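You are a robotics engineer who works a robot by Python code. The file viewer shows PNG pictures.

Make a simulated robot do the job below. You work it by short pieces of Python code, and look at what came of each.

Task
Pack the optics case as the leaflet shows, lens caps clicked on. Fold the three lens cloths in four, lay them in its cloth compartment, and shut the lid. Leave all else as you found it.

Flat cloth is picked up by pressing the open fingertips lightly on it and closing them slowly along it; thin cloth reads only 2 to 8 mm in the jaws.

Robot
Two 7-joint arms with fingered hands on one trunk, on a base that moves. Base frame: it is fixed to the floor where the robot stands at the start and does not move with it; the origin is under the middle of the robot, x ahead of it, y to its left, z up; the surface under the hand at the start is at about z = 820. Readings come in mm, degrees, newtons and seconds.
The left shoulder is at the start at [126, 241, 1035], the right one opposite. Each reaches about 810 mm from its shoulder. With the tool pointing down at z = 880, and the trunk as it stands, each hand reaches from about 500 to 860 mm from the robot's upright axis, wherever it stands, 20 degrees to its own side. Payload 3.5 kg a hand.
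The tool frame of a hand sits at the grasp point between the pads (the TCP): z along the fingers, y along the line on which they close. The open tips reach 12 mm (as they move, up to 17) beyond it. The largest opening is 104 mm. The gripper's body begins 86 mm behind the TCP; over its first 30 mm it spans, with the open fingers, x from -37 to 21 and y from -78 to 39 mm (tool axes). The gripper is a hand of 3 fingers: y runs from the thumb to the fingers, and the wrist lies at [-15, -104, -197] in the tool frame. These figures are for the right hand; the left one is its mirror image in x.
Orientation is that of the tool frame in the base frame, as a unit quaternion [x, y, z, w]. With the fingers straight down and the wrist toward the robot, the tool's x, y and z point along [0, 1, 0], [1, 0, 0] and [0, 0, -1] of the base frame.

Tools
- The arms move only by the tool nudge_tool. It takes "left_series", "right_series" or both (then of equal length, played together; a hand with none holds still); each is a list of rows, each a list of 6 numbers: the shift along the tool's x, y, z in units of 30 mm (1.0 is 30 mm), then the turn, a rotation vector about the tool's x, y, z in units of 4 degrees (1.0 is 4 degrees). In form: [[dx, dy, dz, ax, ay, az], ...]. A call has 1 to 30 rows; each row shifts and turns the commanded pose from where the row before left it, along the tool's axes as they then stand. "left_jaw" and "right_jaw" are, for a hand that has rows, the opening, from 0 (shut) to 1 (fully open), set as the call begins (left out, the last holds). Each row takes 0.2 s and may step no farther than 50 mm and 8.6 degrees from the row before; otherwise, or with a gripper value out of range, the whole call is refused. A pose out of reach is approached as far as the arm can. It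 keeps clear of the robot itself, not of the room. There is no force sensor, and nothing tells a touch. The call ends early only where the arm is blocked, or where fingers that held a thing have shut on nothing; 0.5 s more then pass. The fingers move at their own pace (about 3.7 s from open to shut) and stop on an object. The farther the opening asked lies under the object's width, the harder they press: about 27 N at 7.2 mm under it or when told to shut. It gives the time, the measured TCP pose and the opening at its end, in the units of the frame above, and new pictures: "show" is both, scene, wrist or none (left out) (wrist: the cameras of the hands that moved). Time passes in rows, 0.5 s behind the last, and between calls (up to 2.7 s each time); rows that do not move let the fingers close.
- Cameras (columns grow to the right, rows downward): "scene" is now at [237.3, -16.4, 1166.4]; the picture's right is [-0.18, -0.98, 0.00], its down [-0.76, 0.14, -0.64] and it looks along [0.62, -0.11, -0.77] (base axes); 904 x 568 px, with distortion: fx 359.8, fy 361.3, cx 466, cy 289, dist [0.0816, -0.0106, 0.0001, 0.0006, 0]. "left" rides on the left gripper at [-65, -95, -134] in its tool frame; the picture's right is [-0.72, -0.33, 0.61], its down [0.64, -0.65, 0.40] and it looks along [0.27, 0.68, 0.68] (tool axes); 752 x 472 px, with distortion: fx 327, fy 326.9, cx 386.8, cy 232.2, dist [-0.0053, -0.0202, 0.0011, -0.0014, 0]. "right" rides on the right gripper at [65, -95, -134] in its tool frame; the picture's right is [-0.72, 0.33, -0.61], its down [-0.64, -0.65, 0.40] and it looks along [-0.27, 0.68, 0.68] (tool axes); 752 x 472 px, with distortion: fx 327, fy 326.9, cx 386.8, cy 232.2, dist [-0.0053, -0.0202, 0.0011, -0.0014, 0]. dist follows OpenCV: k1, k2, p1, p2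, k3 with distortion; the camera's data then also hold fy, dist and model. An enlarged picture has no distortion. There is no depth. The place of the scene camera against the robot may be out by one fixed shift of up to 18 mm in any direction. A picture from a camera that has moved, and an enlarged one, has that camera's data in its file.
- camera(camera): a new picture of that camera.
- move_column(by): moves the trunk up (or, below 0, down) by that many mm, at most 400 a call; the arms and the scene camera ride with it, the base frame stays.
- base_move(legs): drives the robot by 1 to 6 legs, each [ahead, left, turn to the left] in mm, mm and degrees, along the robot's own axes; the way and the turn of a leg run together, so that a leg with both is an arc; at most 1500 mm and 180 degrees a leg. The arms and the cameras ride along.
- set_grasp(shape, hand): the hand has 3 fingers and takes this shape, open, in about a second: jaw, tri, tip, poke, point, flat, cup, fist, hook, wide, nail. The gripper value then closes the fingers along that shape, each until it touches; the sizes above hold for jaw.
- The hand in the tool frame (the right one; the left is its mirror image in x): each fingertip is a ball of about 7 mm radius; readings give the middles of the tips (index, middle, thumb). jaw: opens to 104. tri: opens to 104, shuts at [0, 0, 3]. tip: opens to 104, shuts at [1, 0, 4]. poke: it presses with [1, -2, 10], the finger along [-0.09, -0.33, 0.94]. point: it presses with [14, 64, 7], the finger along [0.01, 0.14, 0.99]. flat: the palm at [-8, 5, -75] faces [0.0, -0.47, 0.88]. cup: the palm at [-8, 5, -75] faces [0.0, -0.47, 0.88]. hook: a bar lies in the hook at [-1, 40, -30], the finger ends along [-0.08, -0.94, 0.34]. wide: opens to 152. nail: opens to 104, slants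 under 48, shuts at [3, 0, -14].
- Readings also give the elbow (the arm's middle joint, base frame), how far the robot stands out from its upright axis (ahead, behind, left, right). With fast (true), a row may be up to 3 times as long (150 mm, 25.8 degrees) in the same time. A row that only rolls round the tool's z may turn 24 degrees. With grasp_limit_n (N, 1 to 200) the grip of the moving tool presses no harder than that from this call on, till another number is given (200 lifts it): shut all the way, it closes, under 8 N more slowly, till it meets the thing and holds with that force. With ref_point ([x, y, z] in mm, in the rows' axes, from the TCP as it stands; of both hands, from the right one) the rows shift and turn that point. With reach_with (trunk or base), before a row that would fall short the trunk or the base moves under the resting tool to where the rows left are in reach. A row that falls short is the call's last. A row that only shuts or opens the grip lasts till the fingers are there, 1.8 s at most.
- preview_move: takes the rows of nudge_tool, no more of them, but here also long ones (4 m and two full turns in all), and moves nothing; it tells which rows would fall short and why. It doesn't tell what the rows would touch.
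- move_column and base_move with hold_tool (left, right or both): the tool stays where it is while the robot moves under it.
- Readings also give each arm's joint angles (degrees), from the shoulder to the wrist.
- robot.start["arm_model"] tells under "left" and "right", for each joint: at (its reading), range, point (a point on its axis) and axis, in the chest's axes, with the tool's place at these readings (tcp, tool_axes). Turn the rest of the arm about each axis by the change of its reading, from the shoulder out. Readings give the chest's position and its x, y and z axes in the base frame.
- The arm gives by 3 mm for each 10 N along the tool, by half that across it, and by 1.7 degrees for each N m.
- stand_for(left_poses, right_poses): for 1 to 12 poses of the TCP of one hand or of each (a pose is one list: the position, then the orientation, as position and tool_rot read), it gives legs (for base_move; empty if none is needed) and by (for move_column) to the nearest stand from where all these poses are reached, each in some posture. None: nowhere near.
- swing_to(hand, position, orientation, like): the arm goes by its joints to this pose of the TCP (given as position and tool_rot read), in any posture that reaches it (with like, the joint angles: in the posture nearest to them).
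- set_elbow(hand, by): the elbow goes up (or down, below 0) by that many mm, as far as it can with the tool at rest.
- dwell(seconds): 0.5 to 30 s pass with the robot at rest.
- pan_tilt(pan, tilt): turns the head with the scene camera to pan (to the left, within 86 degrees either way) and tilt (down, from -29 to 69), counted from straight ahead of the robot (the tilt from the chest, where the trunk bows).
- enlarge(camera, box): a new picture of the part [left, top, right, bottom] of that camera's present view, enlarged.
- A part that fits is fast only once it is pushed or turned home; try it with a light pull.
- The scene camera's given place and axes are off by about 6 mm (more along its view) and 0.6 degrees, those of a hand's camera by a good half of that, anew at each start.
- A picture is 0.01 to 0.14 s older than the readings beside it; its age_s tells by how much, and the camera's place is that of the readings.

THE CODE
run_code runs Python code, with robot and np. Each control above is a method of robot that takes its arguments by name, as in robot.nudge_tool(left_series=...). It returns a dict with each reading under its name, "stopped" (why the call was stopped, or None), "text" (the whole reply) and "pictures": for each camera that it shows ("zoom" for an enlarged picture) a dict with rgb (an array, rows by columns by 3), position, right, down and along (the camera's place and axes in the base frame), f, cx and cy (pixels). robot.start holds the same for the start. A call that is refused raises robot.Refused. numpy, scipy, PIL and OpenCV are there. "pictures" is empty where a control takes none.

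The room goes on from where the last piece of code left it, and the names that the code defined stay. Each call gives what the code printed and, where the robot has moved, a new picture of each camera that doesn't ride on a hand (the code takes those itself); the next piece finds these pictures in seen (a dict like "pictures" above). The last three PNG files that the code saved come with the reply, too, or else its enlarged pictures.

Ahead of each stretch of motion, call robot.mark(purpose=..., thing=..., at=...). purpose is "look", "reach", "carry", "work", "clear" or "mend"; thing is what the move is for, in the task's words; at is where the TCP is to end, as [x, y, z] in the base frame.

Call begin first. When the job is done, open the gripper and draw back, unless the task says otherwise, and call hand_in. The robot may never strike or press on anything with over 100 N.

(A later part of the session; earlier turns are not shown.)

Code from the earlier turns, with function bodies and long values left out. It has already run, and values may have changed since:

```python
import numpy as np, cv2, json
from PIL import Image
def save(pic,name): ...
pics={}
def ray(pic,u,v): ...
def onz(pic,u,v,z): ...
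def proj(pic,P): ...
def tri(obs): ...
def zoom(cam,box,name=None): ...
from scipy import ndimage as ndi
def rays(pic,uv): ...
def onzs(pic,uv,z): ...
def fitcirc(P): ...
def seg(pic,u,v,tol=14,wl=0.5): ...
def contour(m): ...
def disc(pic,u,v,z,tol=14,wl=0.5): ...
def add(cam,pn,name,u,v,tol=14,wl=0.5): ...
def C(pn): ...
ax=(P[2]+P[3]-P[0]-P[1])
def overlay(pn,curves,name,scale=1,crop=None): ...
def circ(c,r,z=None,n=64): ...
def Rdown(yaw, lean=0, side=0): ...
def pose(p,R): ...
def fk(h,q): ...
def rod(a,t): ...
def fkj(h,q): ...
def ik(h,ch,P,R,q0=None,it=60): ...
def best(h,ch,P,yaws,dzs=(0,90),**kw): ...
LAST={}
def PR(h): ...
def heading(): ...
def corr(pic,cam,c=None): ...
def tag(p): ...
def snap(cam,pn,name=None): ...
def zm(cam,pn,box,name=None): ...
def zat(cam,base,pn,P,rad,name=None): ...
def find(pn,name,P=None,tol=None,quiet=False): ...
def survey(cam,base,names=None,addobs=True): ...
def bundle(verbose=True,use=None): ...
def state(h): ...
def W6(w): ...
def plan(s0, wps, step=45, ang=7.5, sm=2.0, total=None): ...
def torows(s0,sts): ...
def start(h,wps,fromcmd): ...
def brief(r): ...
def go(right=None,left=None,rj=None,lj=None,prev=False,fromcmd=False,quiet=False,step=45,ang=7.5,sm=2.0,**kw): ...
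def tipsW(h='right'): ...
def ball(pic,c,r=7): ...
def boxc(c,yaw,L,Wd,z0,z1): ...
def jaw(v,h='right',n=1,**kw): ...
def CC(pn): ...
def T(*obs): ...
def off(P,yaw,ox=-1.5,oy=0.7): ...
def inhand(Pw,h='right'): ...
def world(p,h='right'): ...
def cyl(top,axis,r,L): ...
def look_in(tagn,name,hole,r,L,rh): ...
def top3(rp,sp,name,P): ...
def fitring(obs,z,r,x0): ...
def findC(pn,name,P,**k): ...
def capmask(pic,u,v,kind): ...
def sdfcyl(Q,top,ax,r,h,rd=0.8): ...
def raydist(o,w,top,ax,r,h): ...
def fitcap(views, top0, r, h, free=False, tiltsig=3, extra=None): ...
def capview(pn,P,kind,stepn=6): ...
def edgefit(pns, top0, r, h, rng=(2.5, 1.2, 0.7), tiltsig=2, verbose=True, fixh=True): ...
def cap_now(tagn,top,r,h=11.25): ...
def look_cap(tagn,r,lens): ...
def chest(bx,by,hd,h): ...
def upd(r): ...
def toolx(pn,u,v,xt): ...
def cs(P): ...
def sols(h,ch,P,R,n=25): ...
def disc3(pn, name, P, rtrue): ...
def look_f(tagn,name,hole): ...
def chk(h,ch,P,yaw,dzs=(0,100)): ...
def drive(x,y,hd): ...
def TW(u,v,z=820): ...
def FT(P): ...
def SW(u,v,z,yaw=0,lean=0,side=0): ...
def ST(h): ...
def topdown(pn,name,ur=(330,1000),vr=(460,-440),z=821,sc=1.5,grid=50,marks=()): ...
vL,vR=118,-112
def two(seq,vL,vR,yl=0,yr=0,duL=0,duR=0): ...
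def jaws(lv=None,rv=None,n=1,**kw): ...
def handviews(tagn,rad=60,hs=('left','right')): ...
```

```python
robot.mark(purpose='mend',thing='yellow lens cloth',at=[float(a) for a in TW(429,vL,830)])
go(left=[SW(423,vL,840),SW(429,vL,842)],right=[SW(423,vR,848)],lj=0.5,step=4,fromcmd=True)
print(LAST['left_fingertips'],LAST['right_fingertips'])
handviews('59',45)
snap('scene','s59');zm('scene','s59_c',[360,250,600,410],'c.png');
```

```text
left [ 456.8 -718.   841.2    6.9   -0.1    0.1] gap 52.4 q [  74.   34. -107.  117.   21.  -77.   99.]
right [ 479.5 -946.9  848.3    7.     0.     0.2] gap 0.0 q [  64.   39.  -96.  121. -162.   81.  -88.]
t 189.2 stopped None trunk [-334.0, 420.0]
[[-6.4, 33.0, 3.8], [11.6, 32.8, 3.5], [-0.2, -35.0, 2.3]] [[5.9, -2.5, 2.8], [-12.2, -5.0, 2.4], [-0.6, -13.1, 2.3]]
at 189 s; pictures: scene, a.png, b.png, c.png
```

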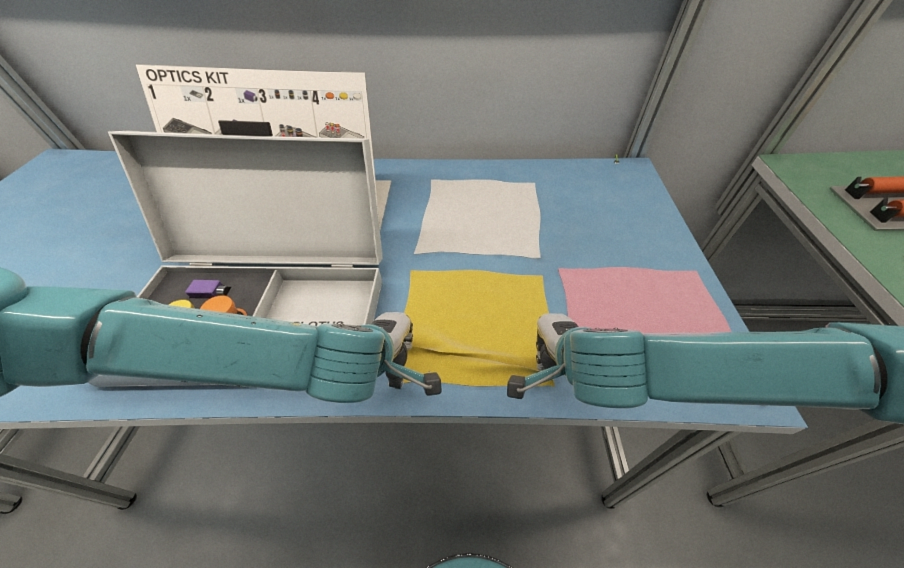

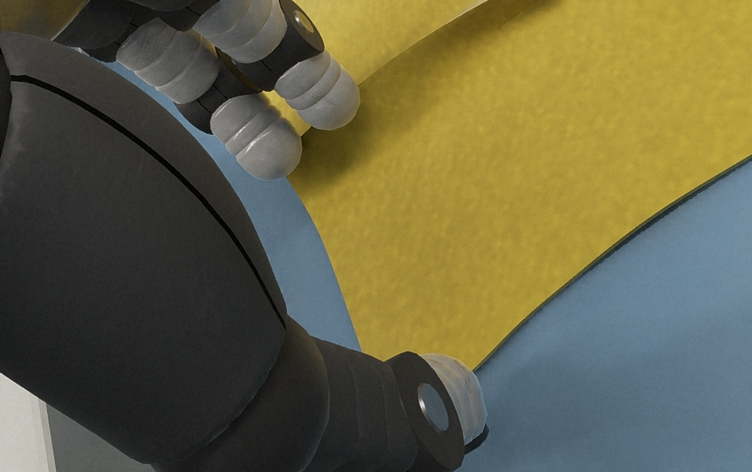

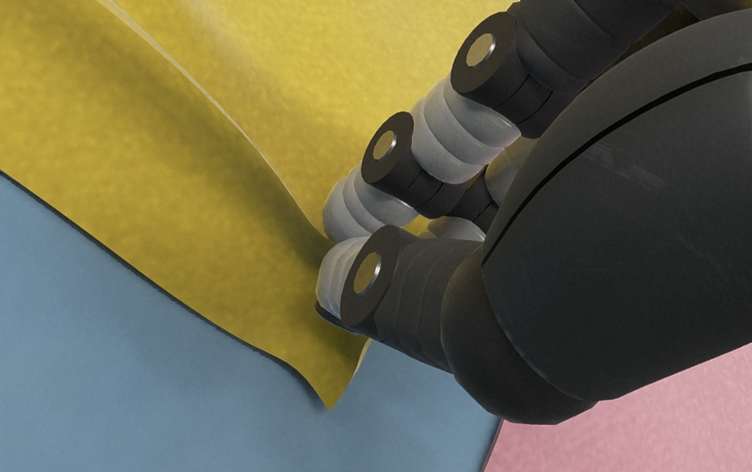

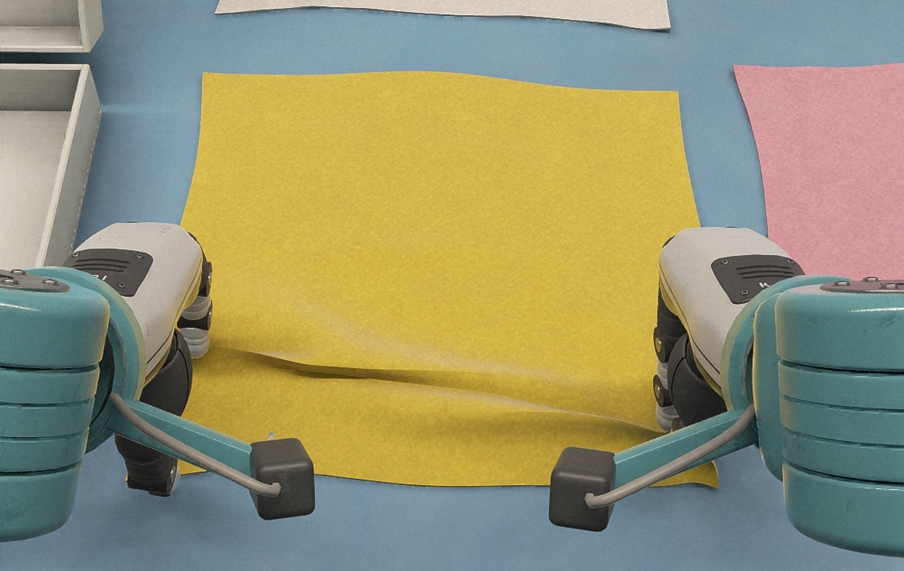

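```python
topdown('l59','a.png',ur=(350,560),vr=(200,-50),sc=4,grid=20,marks=[FT(t) for t in tipsW('left')])
topdown('s59_c','b.png',ur=(340,690),vr=(200,-200),sc=2.5,grid=20)
```

```text
at 189 s; pictures: a.png, b.png
```

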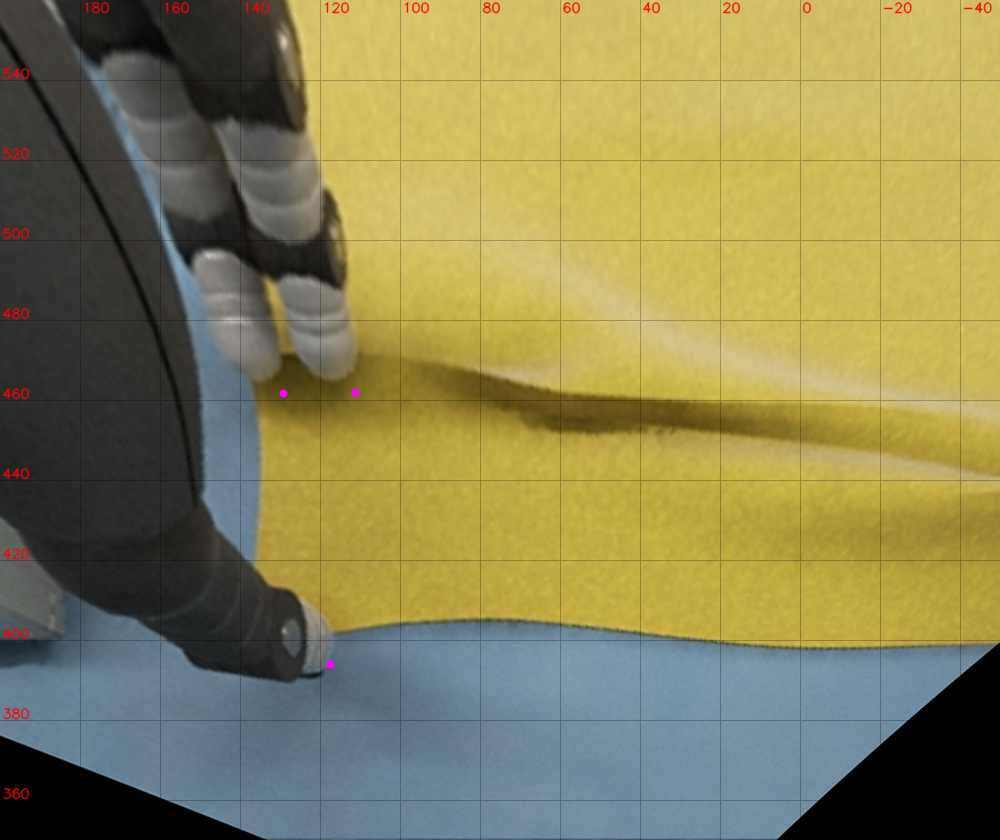

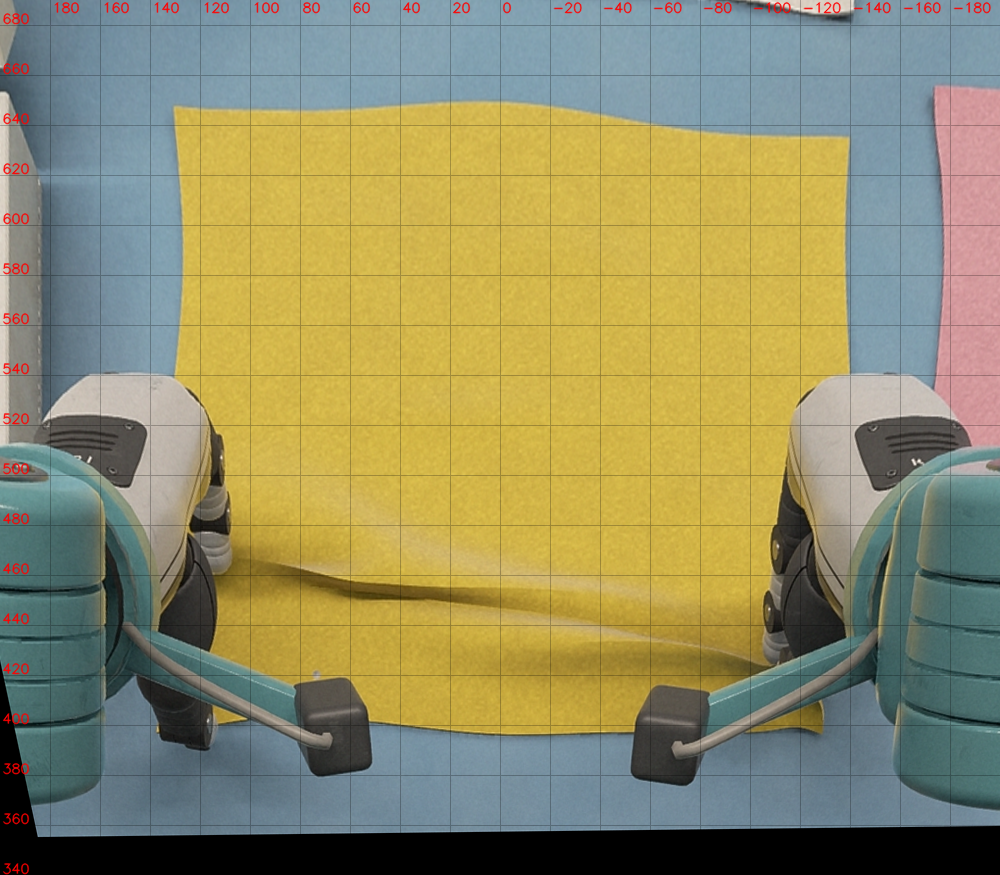

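```python
vL=115
go(left=[SW(439,vL,842),(SW(439,vL,829.5),3)],lj=0.38,step=5)
print(ST('left'),LAST['left_fingertips'])
jaws(lv=0)
handviews('60',45,hs=('left',))
snap('scene','s60');zm('scene','s60_c',[360,250,600,410],'c.png');
```

```text
left [ 468.2 -719.   832.8    7.     0.3   -0.3] gap 40.5 q [  74.   33. -108.  114.   21.  -74.  100.]
right [ 479.3 -947.   848.2    7.     0.     0.2] gap 0.0 q [  64.   39.  -96.  120. -162.   81.  -88.]
t 191.4 stopped None trunk [-334.0, 420.0]
[440.  115.2 832.8  -0.    0.3  -0.3] [[-6.3, 26.9, 3.5], [10.7, 26.0, 3.1], [-0.3, -28.1, 2.6]]
left gap 2.7 tips [[-5.1, -1.5, 1.5], [11.0, 18.5, 2.1], [4.1, 6.5, -2.6]] [440.5 114.6 831.5  -0.    0.4  -0.4]
t 194.8 None
at 195 s; pictures: scene, a.png, c.png
```

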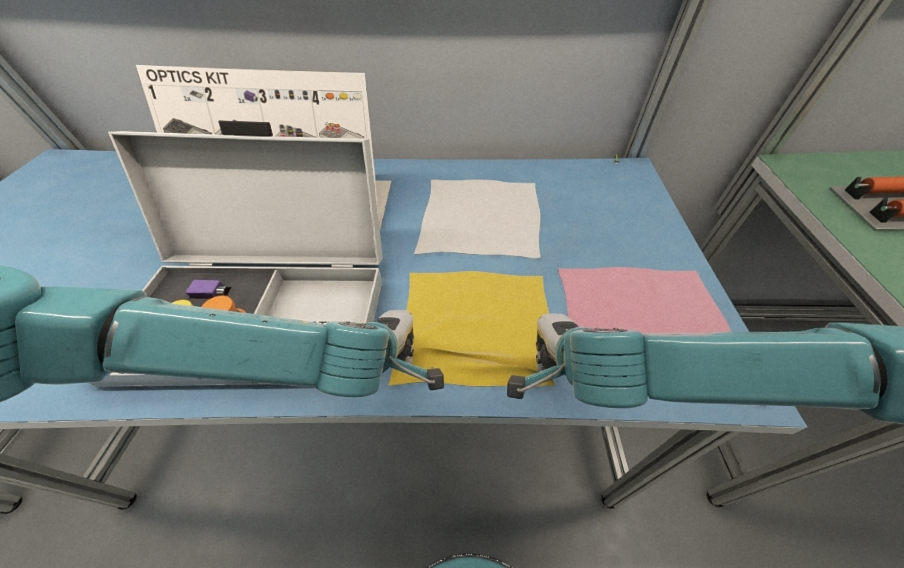

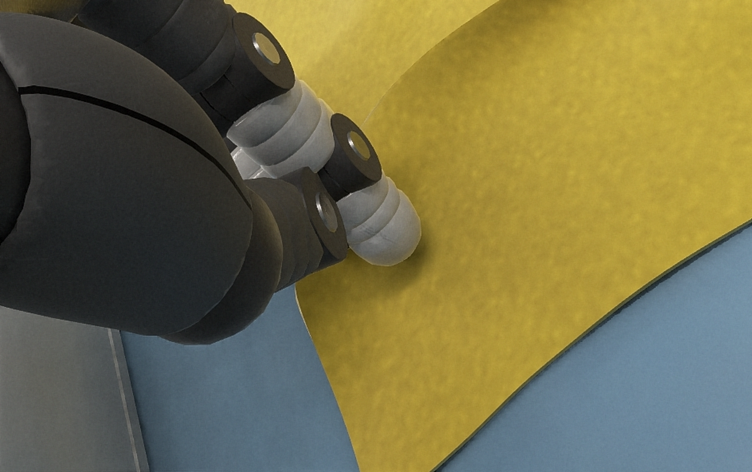

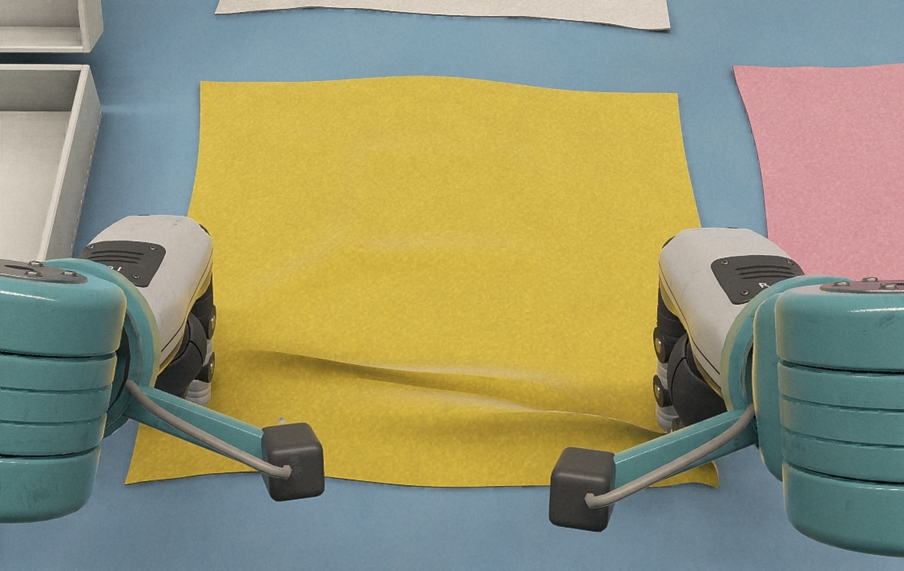

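```python
robot.mark(purpose='work',thing='yellow lens cloth',at=[float(a) for a in TW(590,vL,836)])
go(left=[SW(441,vL,850)],step=6,fromcmd=True)
print(LAST['left_fingertips'])
handviews('61',60,hs=('left',))
snap('scene','s61');zm('scene','s61_c',[360,250,600,410],'c.png');
```

```text
left [ 469.2 -718.9  850.1    7.     0.1   -0.3] gap 3.8 q [  75.   34. -106.  116.   23.  -76.   98.]
right [ 479.4 -946.9  848.2    7.     0.     0.2] gap 0.0 q [  64.   39.  -96.  120. -162.   81.  -88.]
t 196.5 stopped None trunk [-334.0, 420.0]
[[-7.8, -1.0, 3.7], [10.0, 21.4, 3.2], [3.3, 3.9, -1.7]]
at 197 s; pictures: scene, a.png, c.png
```

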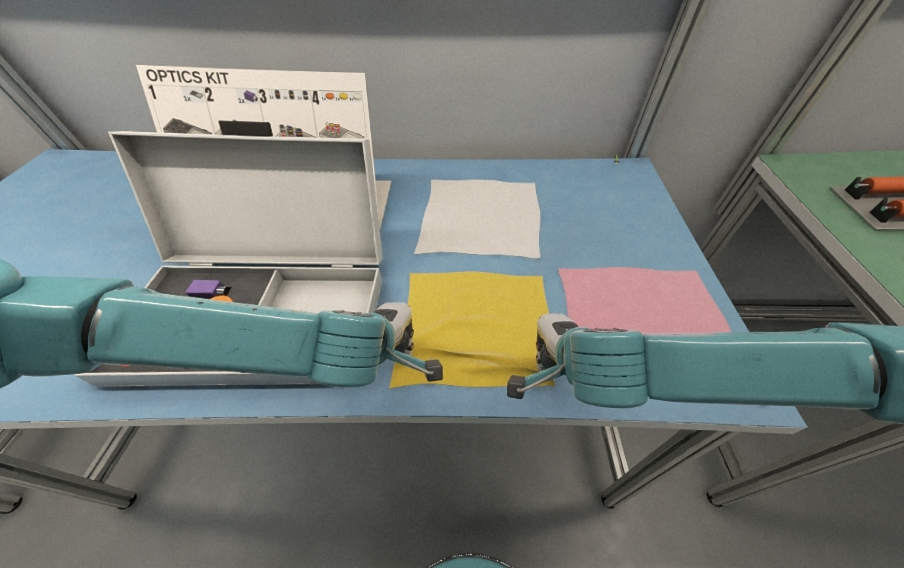

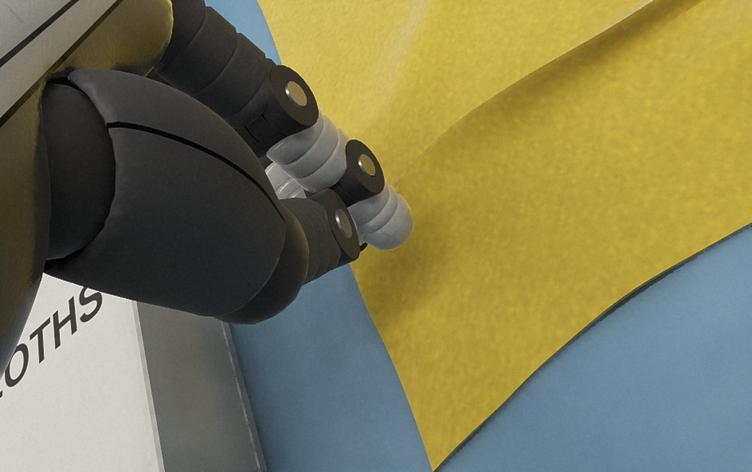

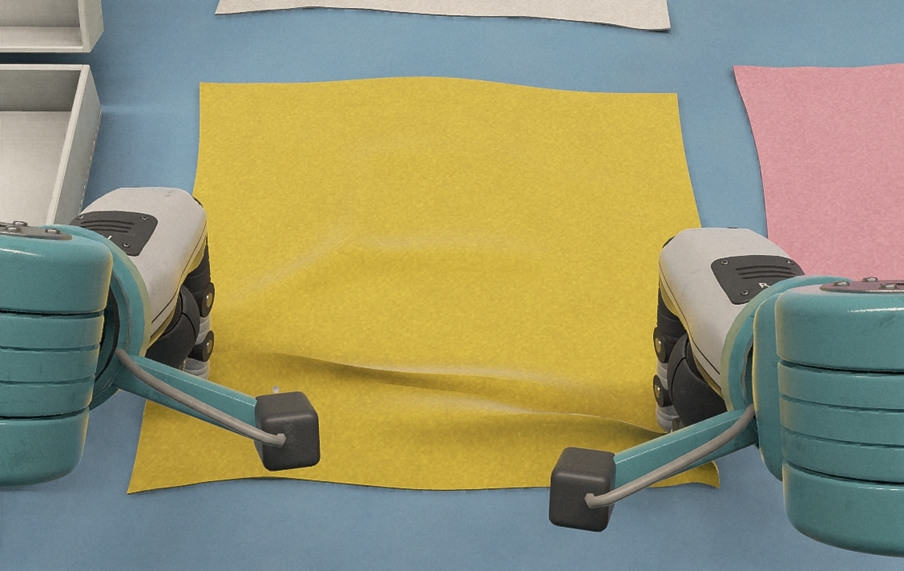

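```python
def edgecurve(pn,vr,ur=(365,425),z=821.5,sc=8):
    raw=topdown(pn,None,ur=ur,vr=vr,z=z,sc=sc)
    lab=cv2.cvtColor(raw,cv2.COLOR_RGB2LAB).astype(float);b=lab[...,2]-128
    out=[]
    for j in range(raw.shape[1]):
        k=np.where(b[:,j]>28)[0]
        if len(k) and k.max()<raw.shape[0]-2:
            i=k.max();out.append((vr[0]-j/sc,ur[1]-(i+(b[i,j]-28)/(b[i,j]-b[i+1,j]))/sc))
    return np.array(out)
import matplotlib; matplotlib.use('Agg'); import matplotlib.pyplot as plt
fig,ax=plt.subplots(2,1,figsize=(13,8))
for pn,vr in [('l58_x',(142,10)),('l57',(142,-40)),('l61_x',(142,10)),('r58_x',(-10,-135)),('r57',(40,-135))]:
    e=edgecurve(pn,vr);ax[0].plot(e[:,0],e[:,1],label=pn)
    ax[1].plot(e[:,0],ndi.gaussian_filter1d(e[:,1],8,order=1)*8,label=pn)
ax[0].legend();ax[1].set_ylim(-.6,.6)
for a in ax: a.invert_xaxis();a.grid();a.set_xticks(range(-140,141,10))
plt.savefig('a.png',dpi=100)
```

```text
Traceback (most recent call last):
  File "code84", line 11, in <module>
    import matplotlib; matplotlib.use('Agg'); import matplotlib.pyplot as plt
    ^^^^^^^^^^^^^^^^^
ModuleNotFoundError: No module named 'matplotlib'
at 197 s; pictures: none, as the robot has not moved
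```

```python
im=np.full((900,1400,3),255,np.uint8);cols=[(255,0,0),(0,150,0),(0,0,255),(200,0,200),(0,160,160)]
for v in range(-140,141,10):
    x=int((140-v)*5);cv2.line(im,(x,0),(x,900),(220,220,220),1);cv2.putText(im,str(v),(x,12),0,.4,(0,0,0))
for c,(pn,vr) in zip(cols,[('l58_x',(142,10)),('l57',(142,-40)),('l61_x',(142,10)),('r58_x',(-10,-135)),('r57',(40,-135))]):
    e=edgecurve(pn,vr)
    cv2.polylines(im,[np.c_[(140-e[:,0])*5,400-(e[:,1]-370)*10].astype(np.int32)],False,c,1)
    d=ndi.gaussian_filter1d(e[:,1],8,order=1)*8
    cv2.polylines(im,[np.c_[(140-e[:,0])*5,650-np.clip(d,-.6,.6)*400].astype(np.int32)],False,c,1)
Image.fromarray(im).save('a.png')
snap('right','r61','b.png');
```

```text
at 197 s; pictures: a.png, b.png
```

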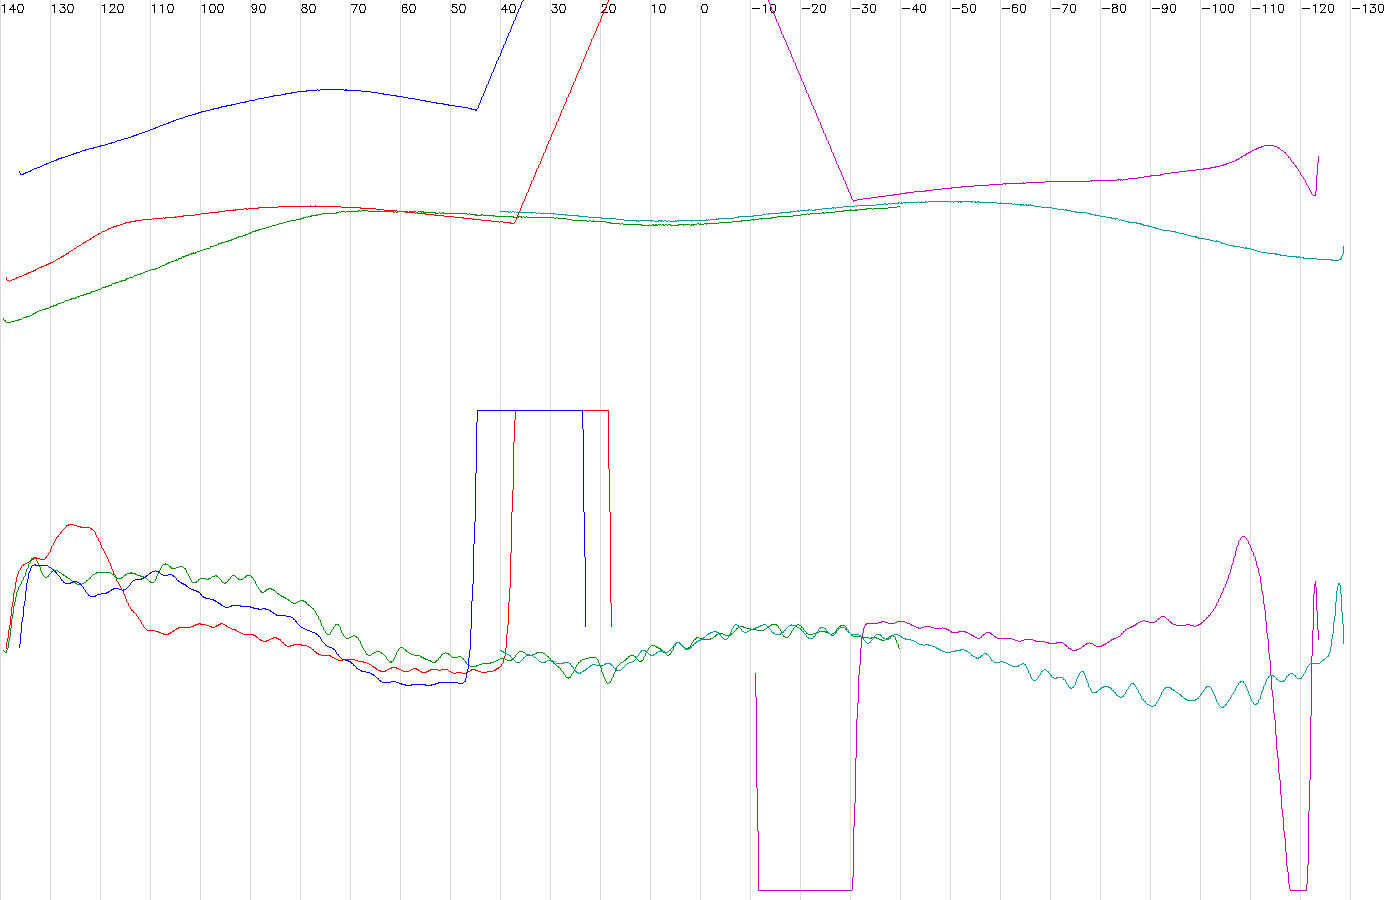

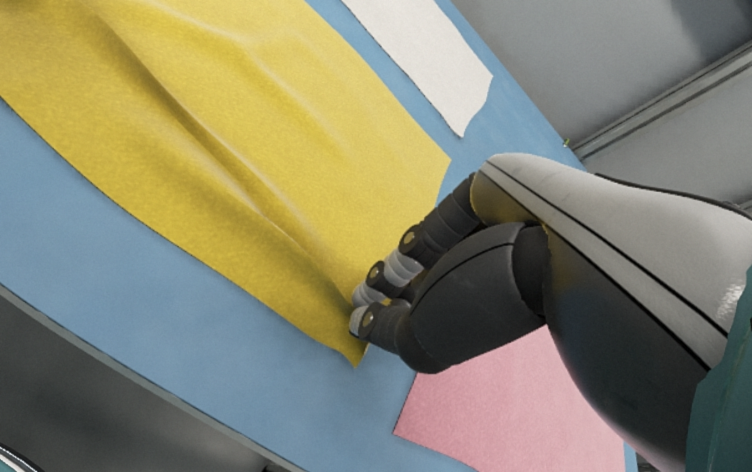

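```python
robot.mark(purpose='mend',thing='yellow lens cloth',at=[float(a) for a in TW(503,-112,832)])
go(left=[SW(441,vL,858)],right=[SW(414,vR,841)],step=5,sm=1)
jaws(0.3,0.3)
go(left=[SW(450,vL,862),SW(505,112,858)],right=[SW(418,vR,858),SW(500,-116,858)],lj=0.68,rj=0.68,step=25)
print(ST('left'),ST('right'),LAST['left_fingertips'],LAST['right_fingertips'])
snap('scene','s62');zm('scene','s62_c',[360,250,600,410],'c.png');snap('left','l62');snap('right','r62')
def mosaic(tagn,name,ur=(340,700),vr=(200,-200),z=821,sc=2,marks=()):
    ims=[]
    for pn in ('l'+tagn,'r'+tagn):
        topdown(pn,name,ur=ur,vr=vr,z=z,sc=sc,grid=20,marks=marks);ims.append(np.array(Image.open(name)))
    Image.fromarray(np.concatenate(ims,1)).save(name)
mosaic('62','a.png',marks=[FT(t) for h in('left','right') for t in tipsW(h)])
topdown('s62_c','b.png',ur=(340,690),vr=(200,-200),sc=2.5,grid=20);
```

```text
left [ 469.1 -718.9  858.2    7.     0.1    0.1] gap 0.0 q [  76.   34. -106.  117.   24.  -77.   98.]
right [ 469.9 -947.6  841.3    7.1    0.     0.2] gap 0.0 q [  63.   38.  -96.  121. -164.   82.  -87.]
t 197.9 stopped None trunk [-334.0, 420.0]
left gap 31.9 tips [[-6.1, 22.9, 3.5], [10.6, 23.0, 4.2], [0.2, -24.5, 2.8]] [440.9 115.3 858.   -0.    0.1   0.1]
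right gap 32.1 tips [[5.8, 22.1, 3.9], [-10.6, 23.0, 4.2], [-0.8, -23.7, 3.2]] [ 414.  -111.9  841.1   -0.     0.     0.2]
t 199.2 None
left [ 533.5 -714.5  858.2    7.     0.1    0.1] gap 73.3 q [  79.   30. -104.  103.   30.  -68.   91.]
right [ 555.7 -941.3  857.5    7.1    0.1   -0.4] gap 69.2 q [  69.   35.  -92.  106. -154.   72.  -96.]
t 200.9 stopped None trunk [-334.0, 420.0]
[505.4 111.7 858.2  -0.    0.1   0.1] [ 499.8 -116.1  857.5    0.1    0.1   -0.4] [[-6.2, 43.0, 4.5], [11.1, 42.4, 4.4], [0.4, -43.3, 2.4]] [[5.9, 41.8, 3.4], [-10.7, 42.7, 4.4], [0.3, -43.6, 3.1]]
at 201 s; pictures: scene, c.png, a.png, b.png
```

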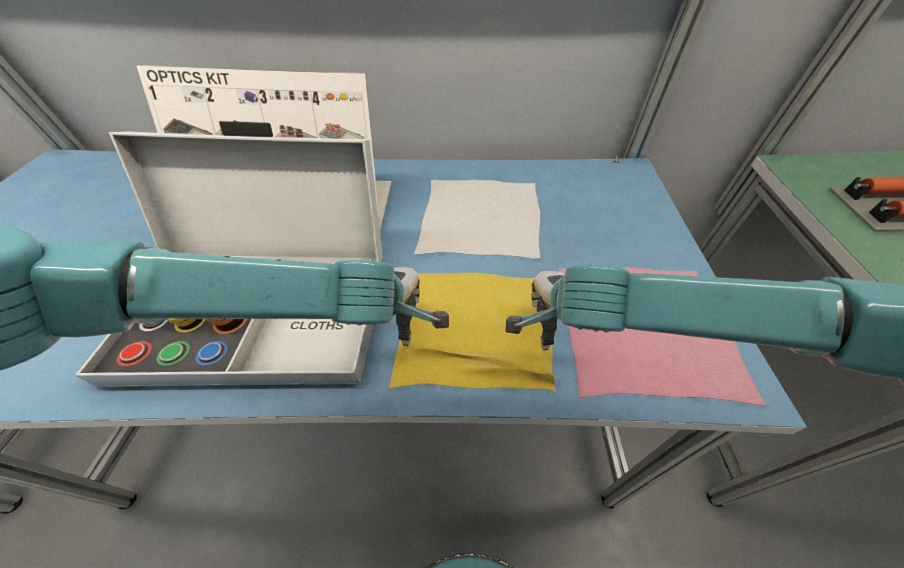

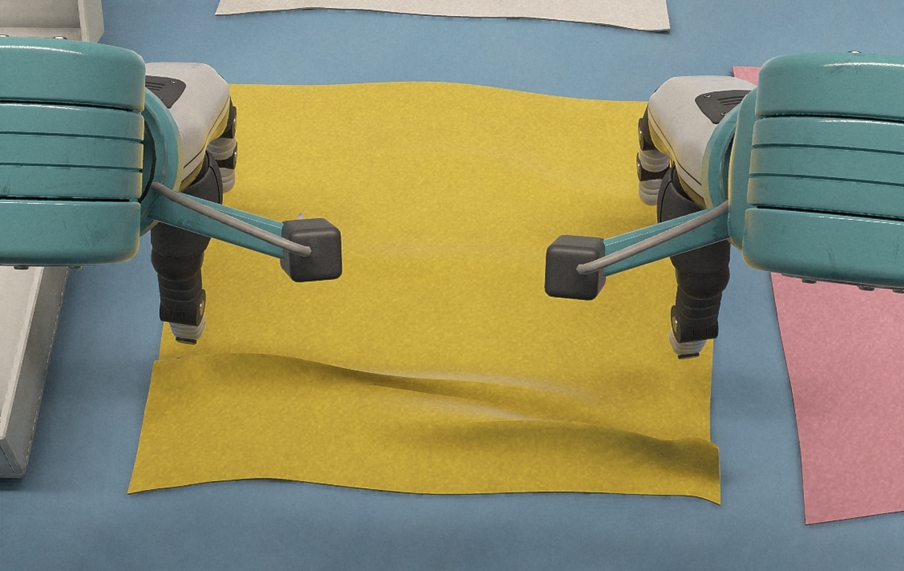

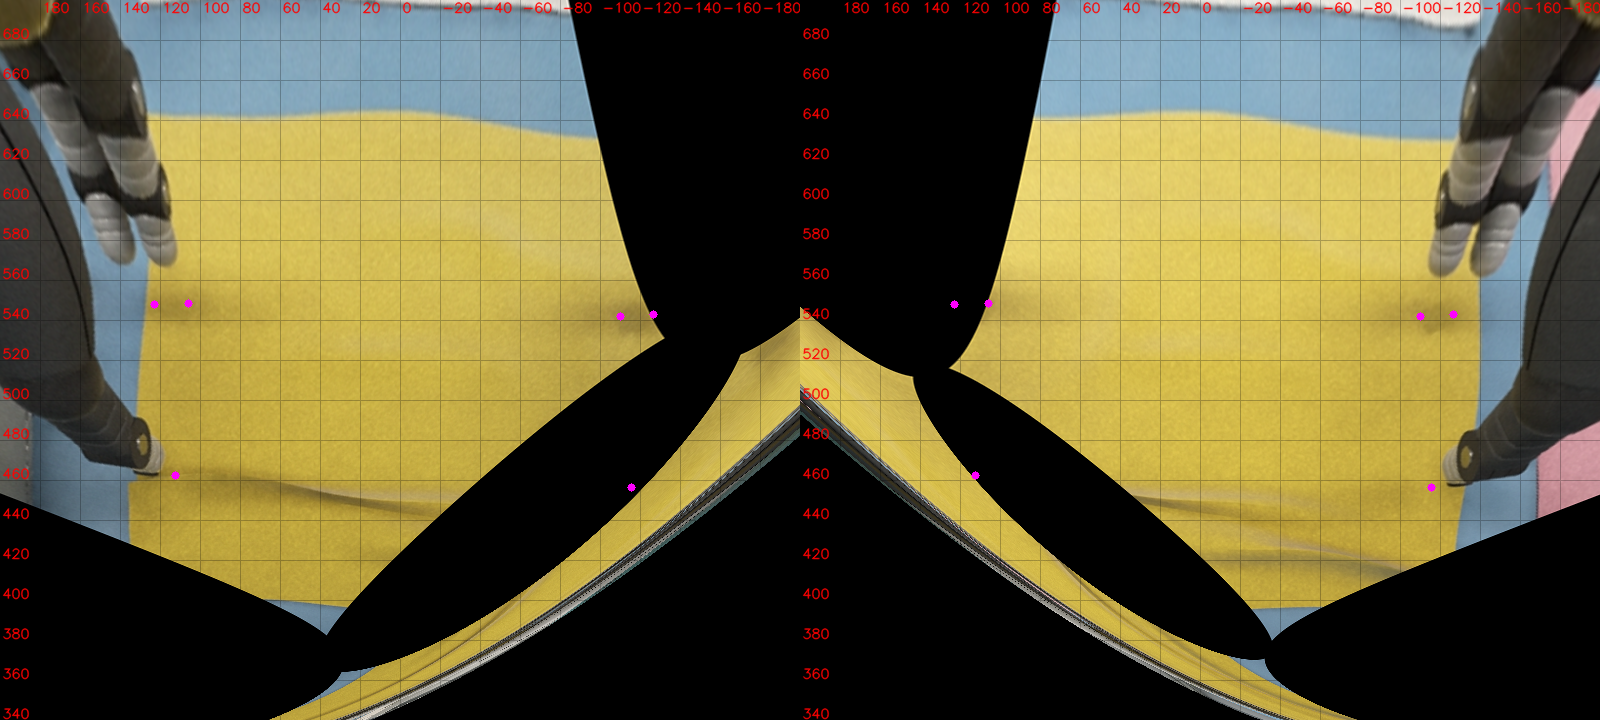

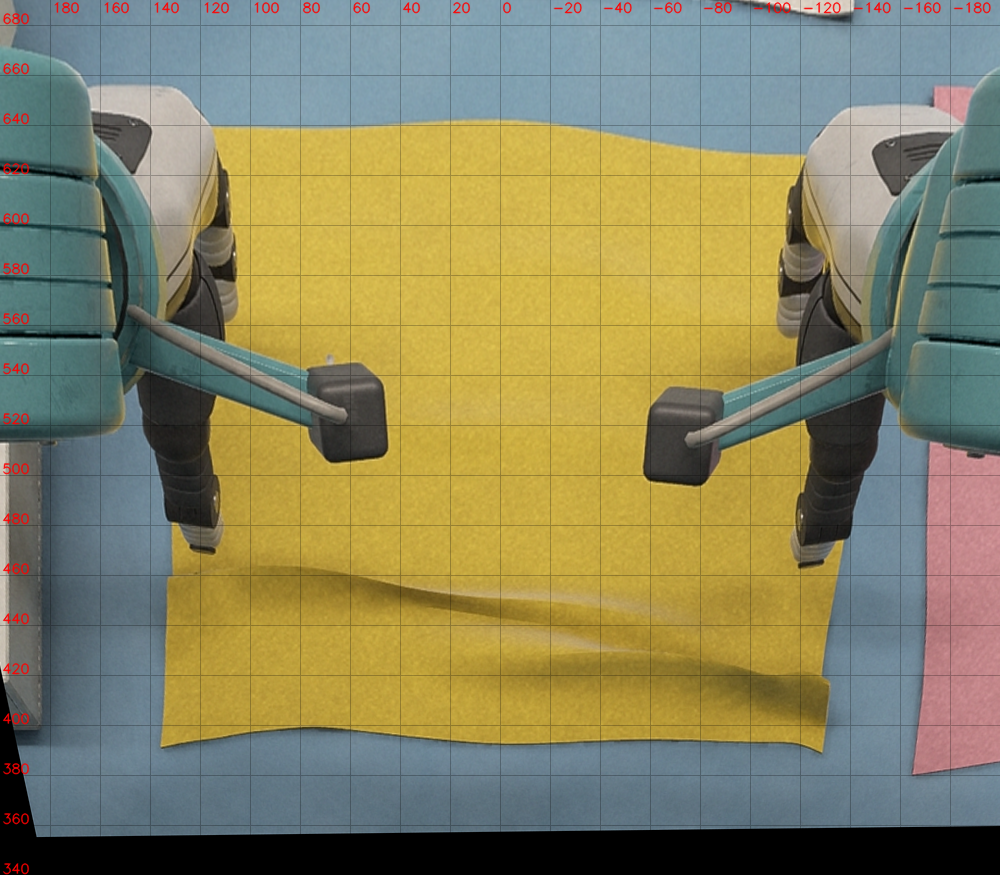

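```python
robot.mark(purpose='reach',thing='yellow lens cloth',at=[float(a) for a in TW(494,-110,832)])
vL,vR=103,-111
go(left=[SW(505,vL,840),(SW(505,vL,830.7),4)],right=[SW(494,vR,840),(SW(494,vR,831.2),4)],lj=0.61,rj=0.61,step=10)
print(ST('left'),ST('right'),LAST['left_fingertips'],LAST['right_fingertips'])
def both(tagn,rad=70,box=(360,230,600,410)):
    ims=[]
    for h in('left','right'):
        snap(h,h[0]+tagn);ims.append(np.asarray(zat(h,h[0]+tagn,h[0]+tagn+'_x',world([0,0,8],h),rad)['rgb']).astype(np.uint8))
    return np.concatenate(ims,1)
jaws(0.3,0.3)
A=both('63')
jaws(0,0)
B=both('64')
Image.fromarray(np.concatenate([A,B],0)).save('a.png')
snap('scene','s64');zm('scene','s64_c',[360,250,600,410],'c.png');
```

```text
left [ 534.6 -722.7  832.4    7.     0.3    0.1] gap 62.1 q [  76.   27. -105.   98.   27.  -66.   92.]
right [ 549.7 -936.3  832.9    7.1    0.2    0.1] gap 62.7 q [  66.   34.  -94.  104. -158.   70.  -94.]
t 202.6 stopped None trunk [-334.0, 420.0]
[505.5 103.5 832.4  -0.    0.3   0.1] [ 494.4 -110.4  832.9    0.1    0.2    0.1] [[-5.9, 38.8, 3.8], [11.2, 37.7, 3.4], [-0.1, -38.6, 2.7]] [[6.0, 39.3, 3.5], [-11.0, 38.1, 3.1], [-0.2, -39.8, 2.5]]
!! stopped in row 1 (left hand) : the held thing left the tool; the commanded pose is now the measured one
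left gap 31.9 tips [[-5.7, 24.3, 3.7], [11.0, 21.7, 3.9], [-0.3, -24.2, 2.8]] [503.3 102.7 832.7  -0.   -0.1   0.1]
right gap 21.1 tips [[5.5, 11.6, 1.8], [-11.2, 17.1, 2.0], [1.2, -11.4, 1.5]] [ 493.9 -110.3  831.6    0.1   -0.2    0.1]
t 204.4 stopped in row 1 (left hand): the held thing left the tool; the commanded pose is now the measured one
left gap 0.0 tips [[-6.1, 3.4, 4.6], [10.4, 1.2, 3.9], [1.2, -7.0, 2.8]] [504.1 102.5 832.6  -0.   -0.1   0.1]
right gap 7.8 tips [[5.6, 7.0, 2.9], [-11.6, 9.2, 2.5], [0.9, -4.6, -0.4]] [ 494.5 -110.8  832.7    0.1   -0.1    0.1]
t 206.6 None
at 207 s; pictures: scene, a.png, c.png
```

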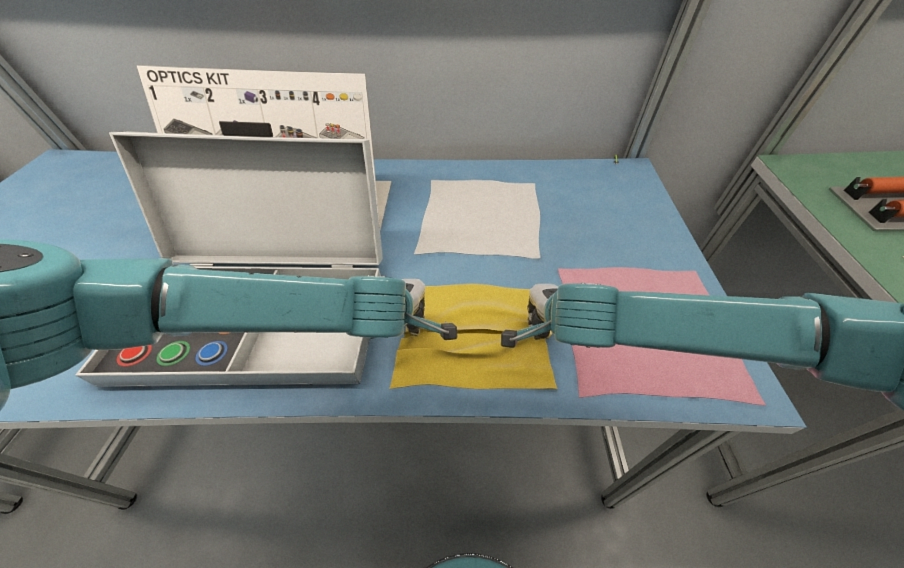

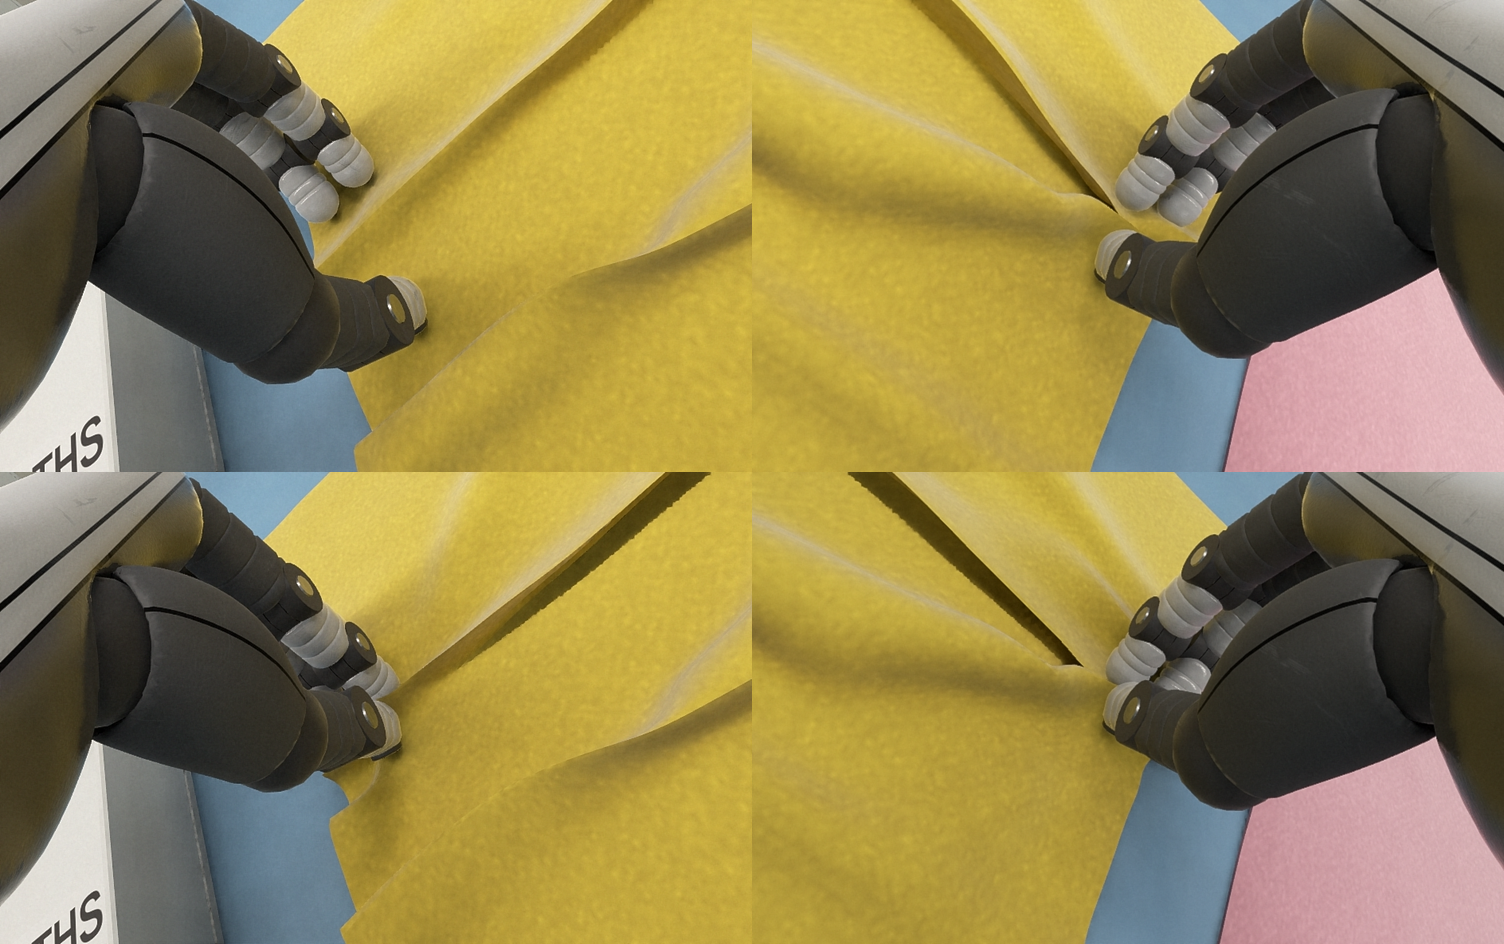

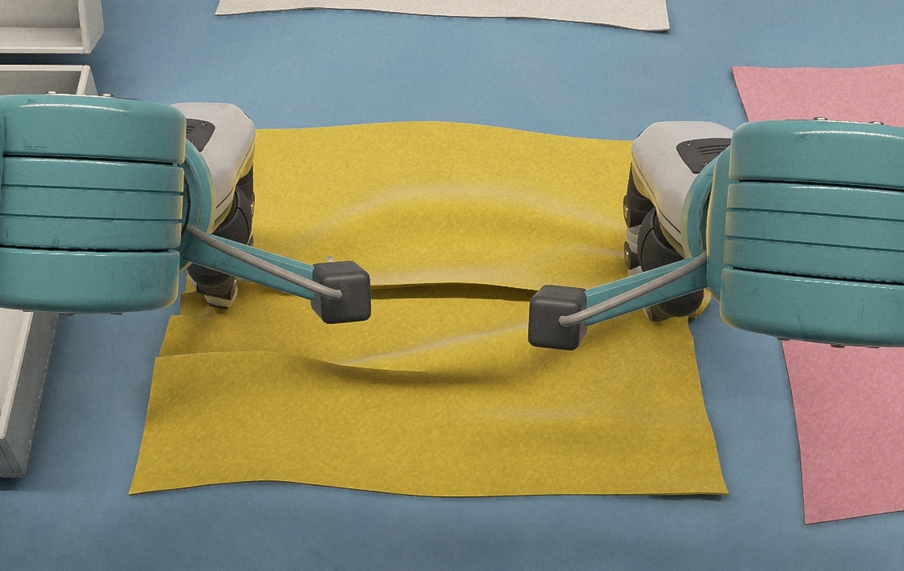

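```python
robot.mark(purpose='work',thing='yellow lens cloth',at=[float(a) for a in TW(494,-111,990)])
go(left=[SW(504,vL,866)],right=[SW(496,vR,866)],step=10)
print(LAST['left_fingertips'],LAST['right_fingertips'])
Image.fromarray(both('65',80)).save('a.png')
snap('scene','s65');zm('scene','s65_c',[360,250,600,410],'c.png');
```

```text
left [ 533.7 -723.1  865.3    7.    -0.1    0.1] gap 0.0 q [  78.   29. -102.  103.   31.  -70.   90.]
right [ 550.7 -935.6  864.7    7.2   -0.2    0.1] gap 6.8 q [  69.   35.  -92.  108. -153.   74.  -96.]
t 208.3 stopped None trunk [-335.0, 419.0]
[[-5.1, 3.9, 5.3], [10.6, 1.0, 3.6], [1.2, -7.0, 2.8]] [[2.8, 8.3, 3.3], [-11.1, 7.4, 0.7], [-1.3, -3.4, 0.6]]
at 208 s; pictures: scene, a.png, c.png
```

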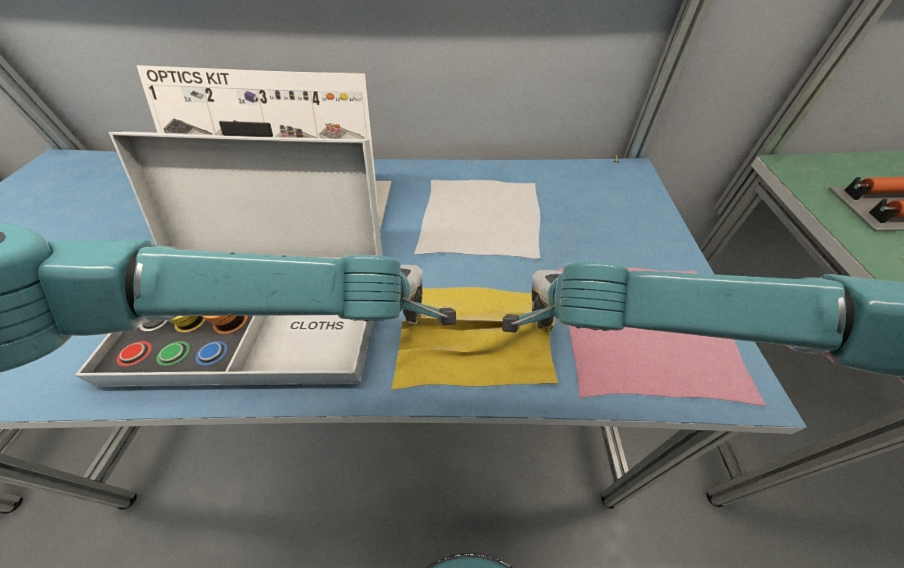

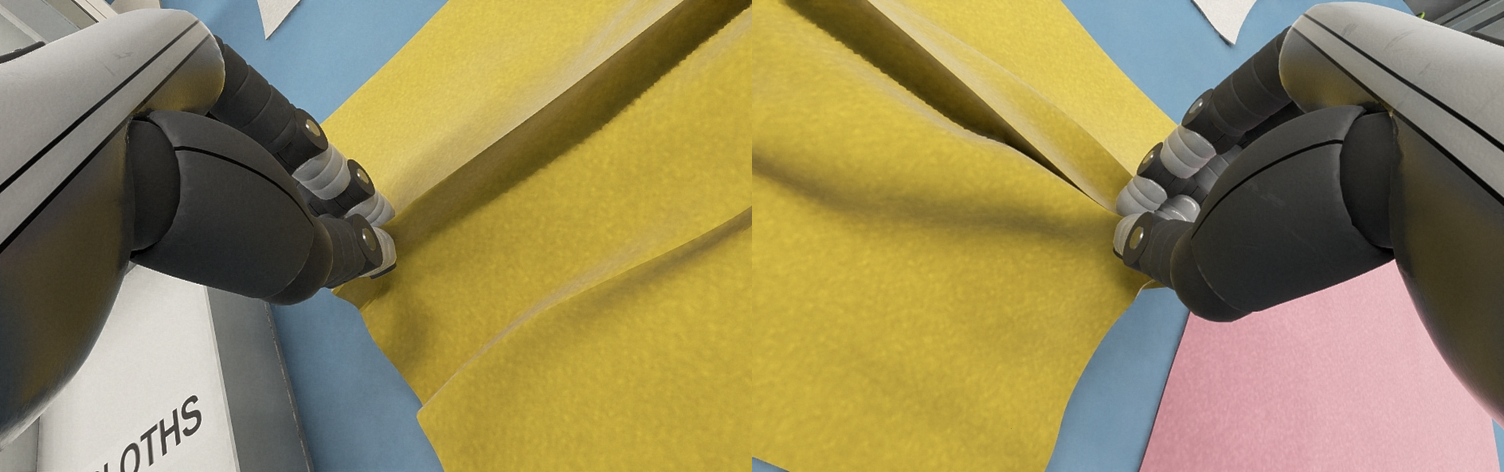

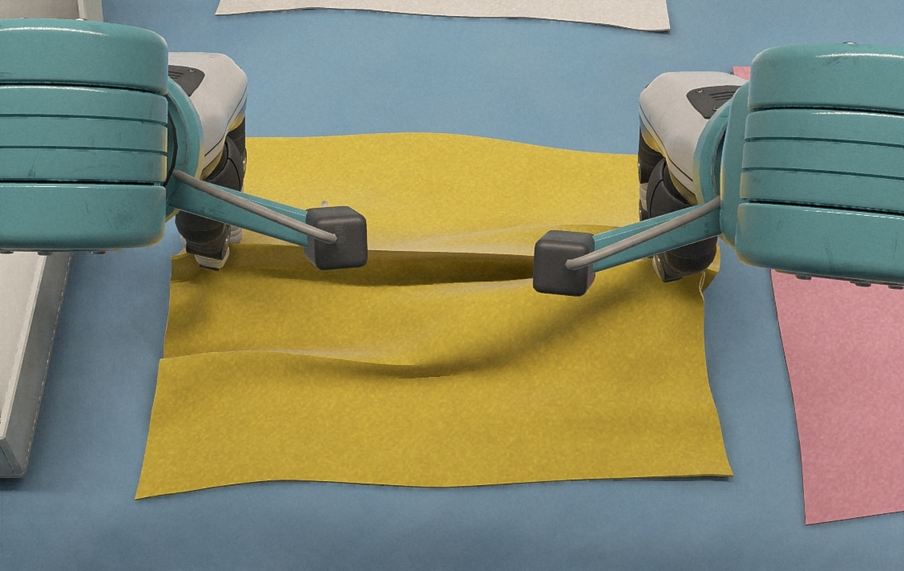

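```python
go(left=[SW(498,vL+2,985)],right=[SW(498,vR-2,985)],step=22)
print(LAST['left_fingertips'],LAST['right_fingertips'])
snap('left','l66');snap('right','r66');Image.fromarray(np.concatenate([pics['l66']['rgb'],pics['r66']['rgb']],1).astype(np.uint8)).save('a.png')
snap('scene','s66');zm('scene','s66_c',[330,190,630,400],'c.png');
```

```text
left [ 526.7 -721.6  984.4    7.    -0.2    0.1] gap 0.0 q [ 91.  33. -96. 114.  46. -80.  86.]
right [ 553.5 -938.9  985.1    6.8   -0.1   -0.2] gap 6.3 q [  81.   38.  -84.  117. -138.   85. -100.]
t 210.3 stopped None trunk [-335.0, 419.0]
[[-4.8, 4.2, 4.0], [10.6, 1.0, 3.6], [0.8, -7.7, 4.2]] [[2.8, 8.3, 3.3], [-11.0, 6.4, 1.0], [-1.3, -3.4, 0.6]]
at 211 s; pictures: scene, a.png, c.png
```

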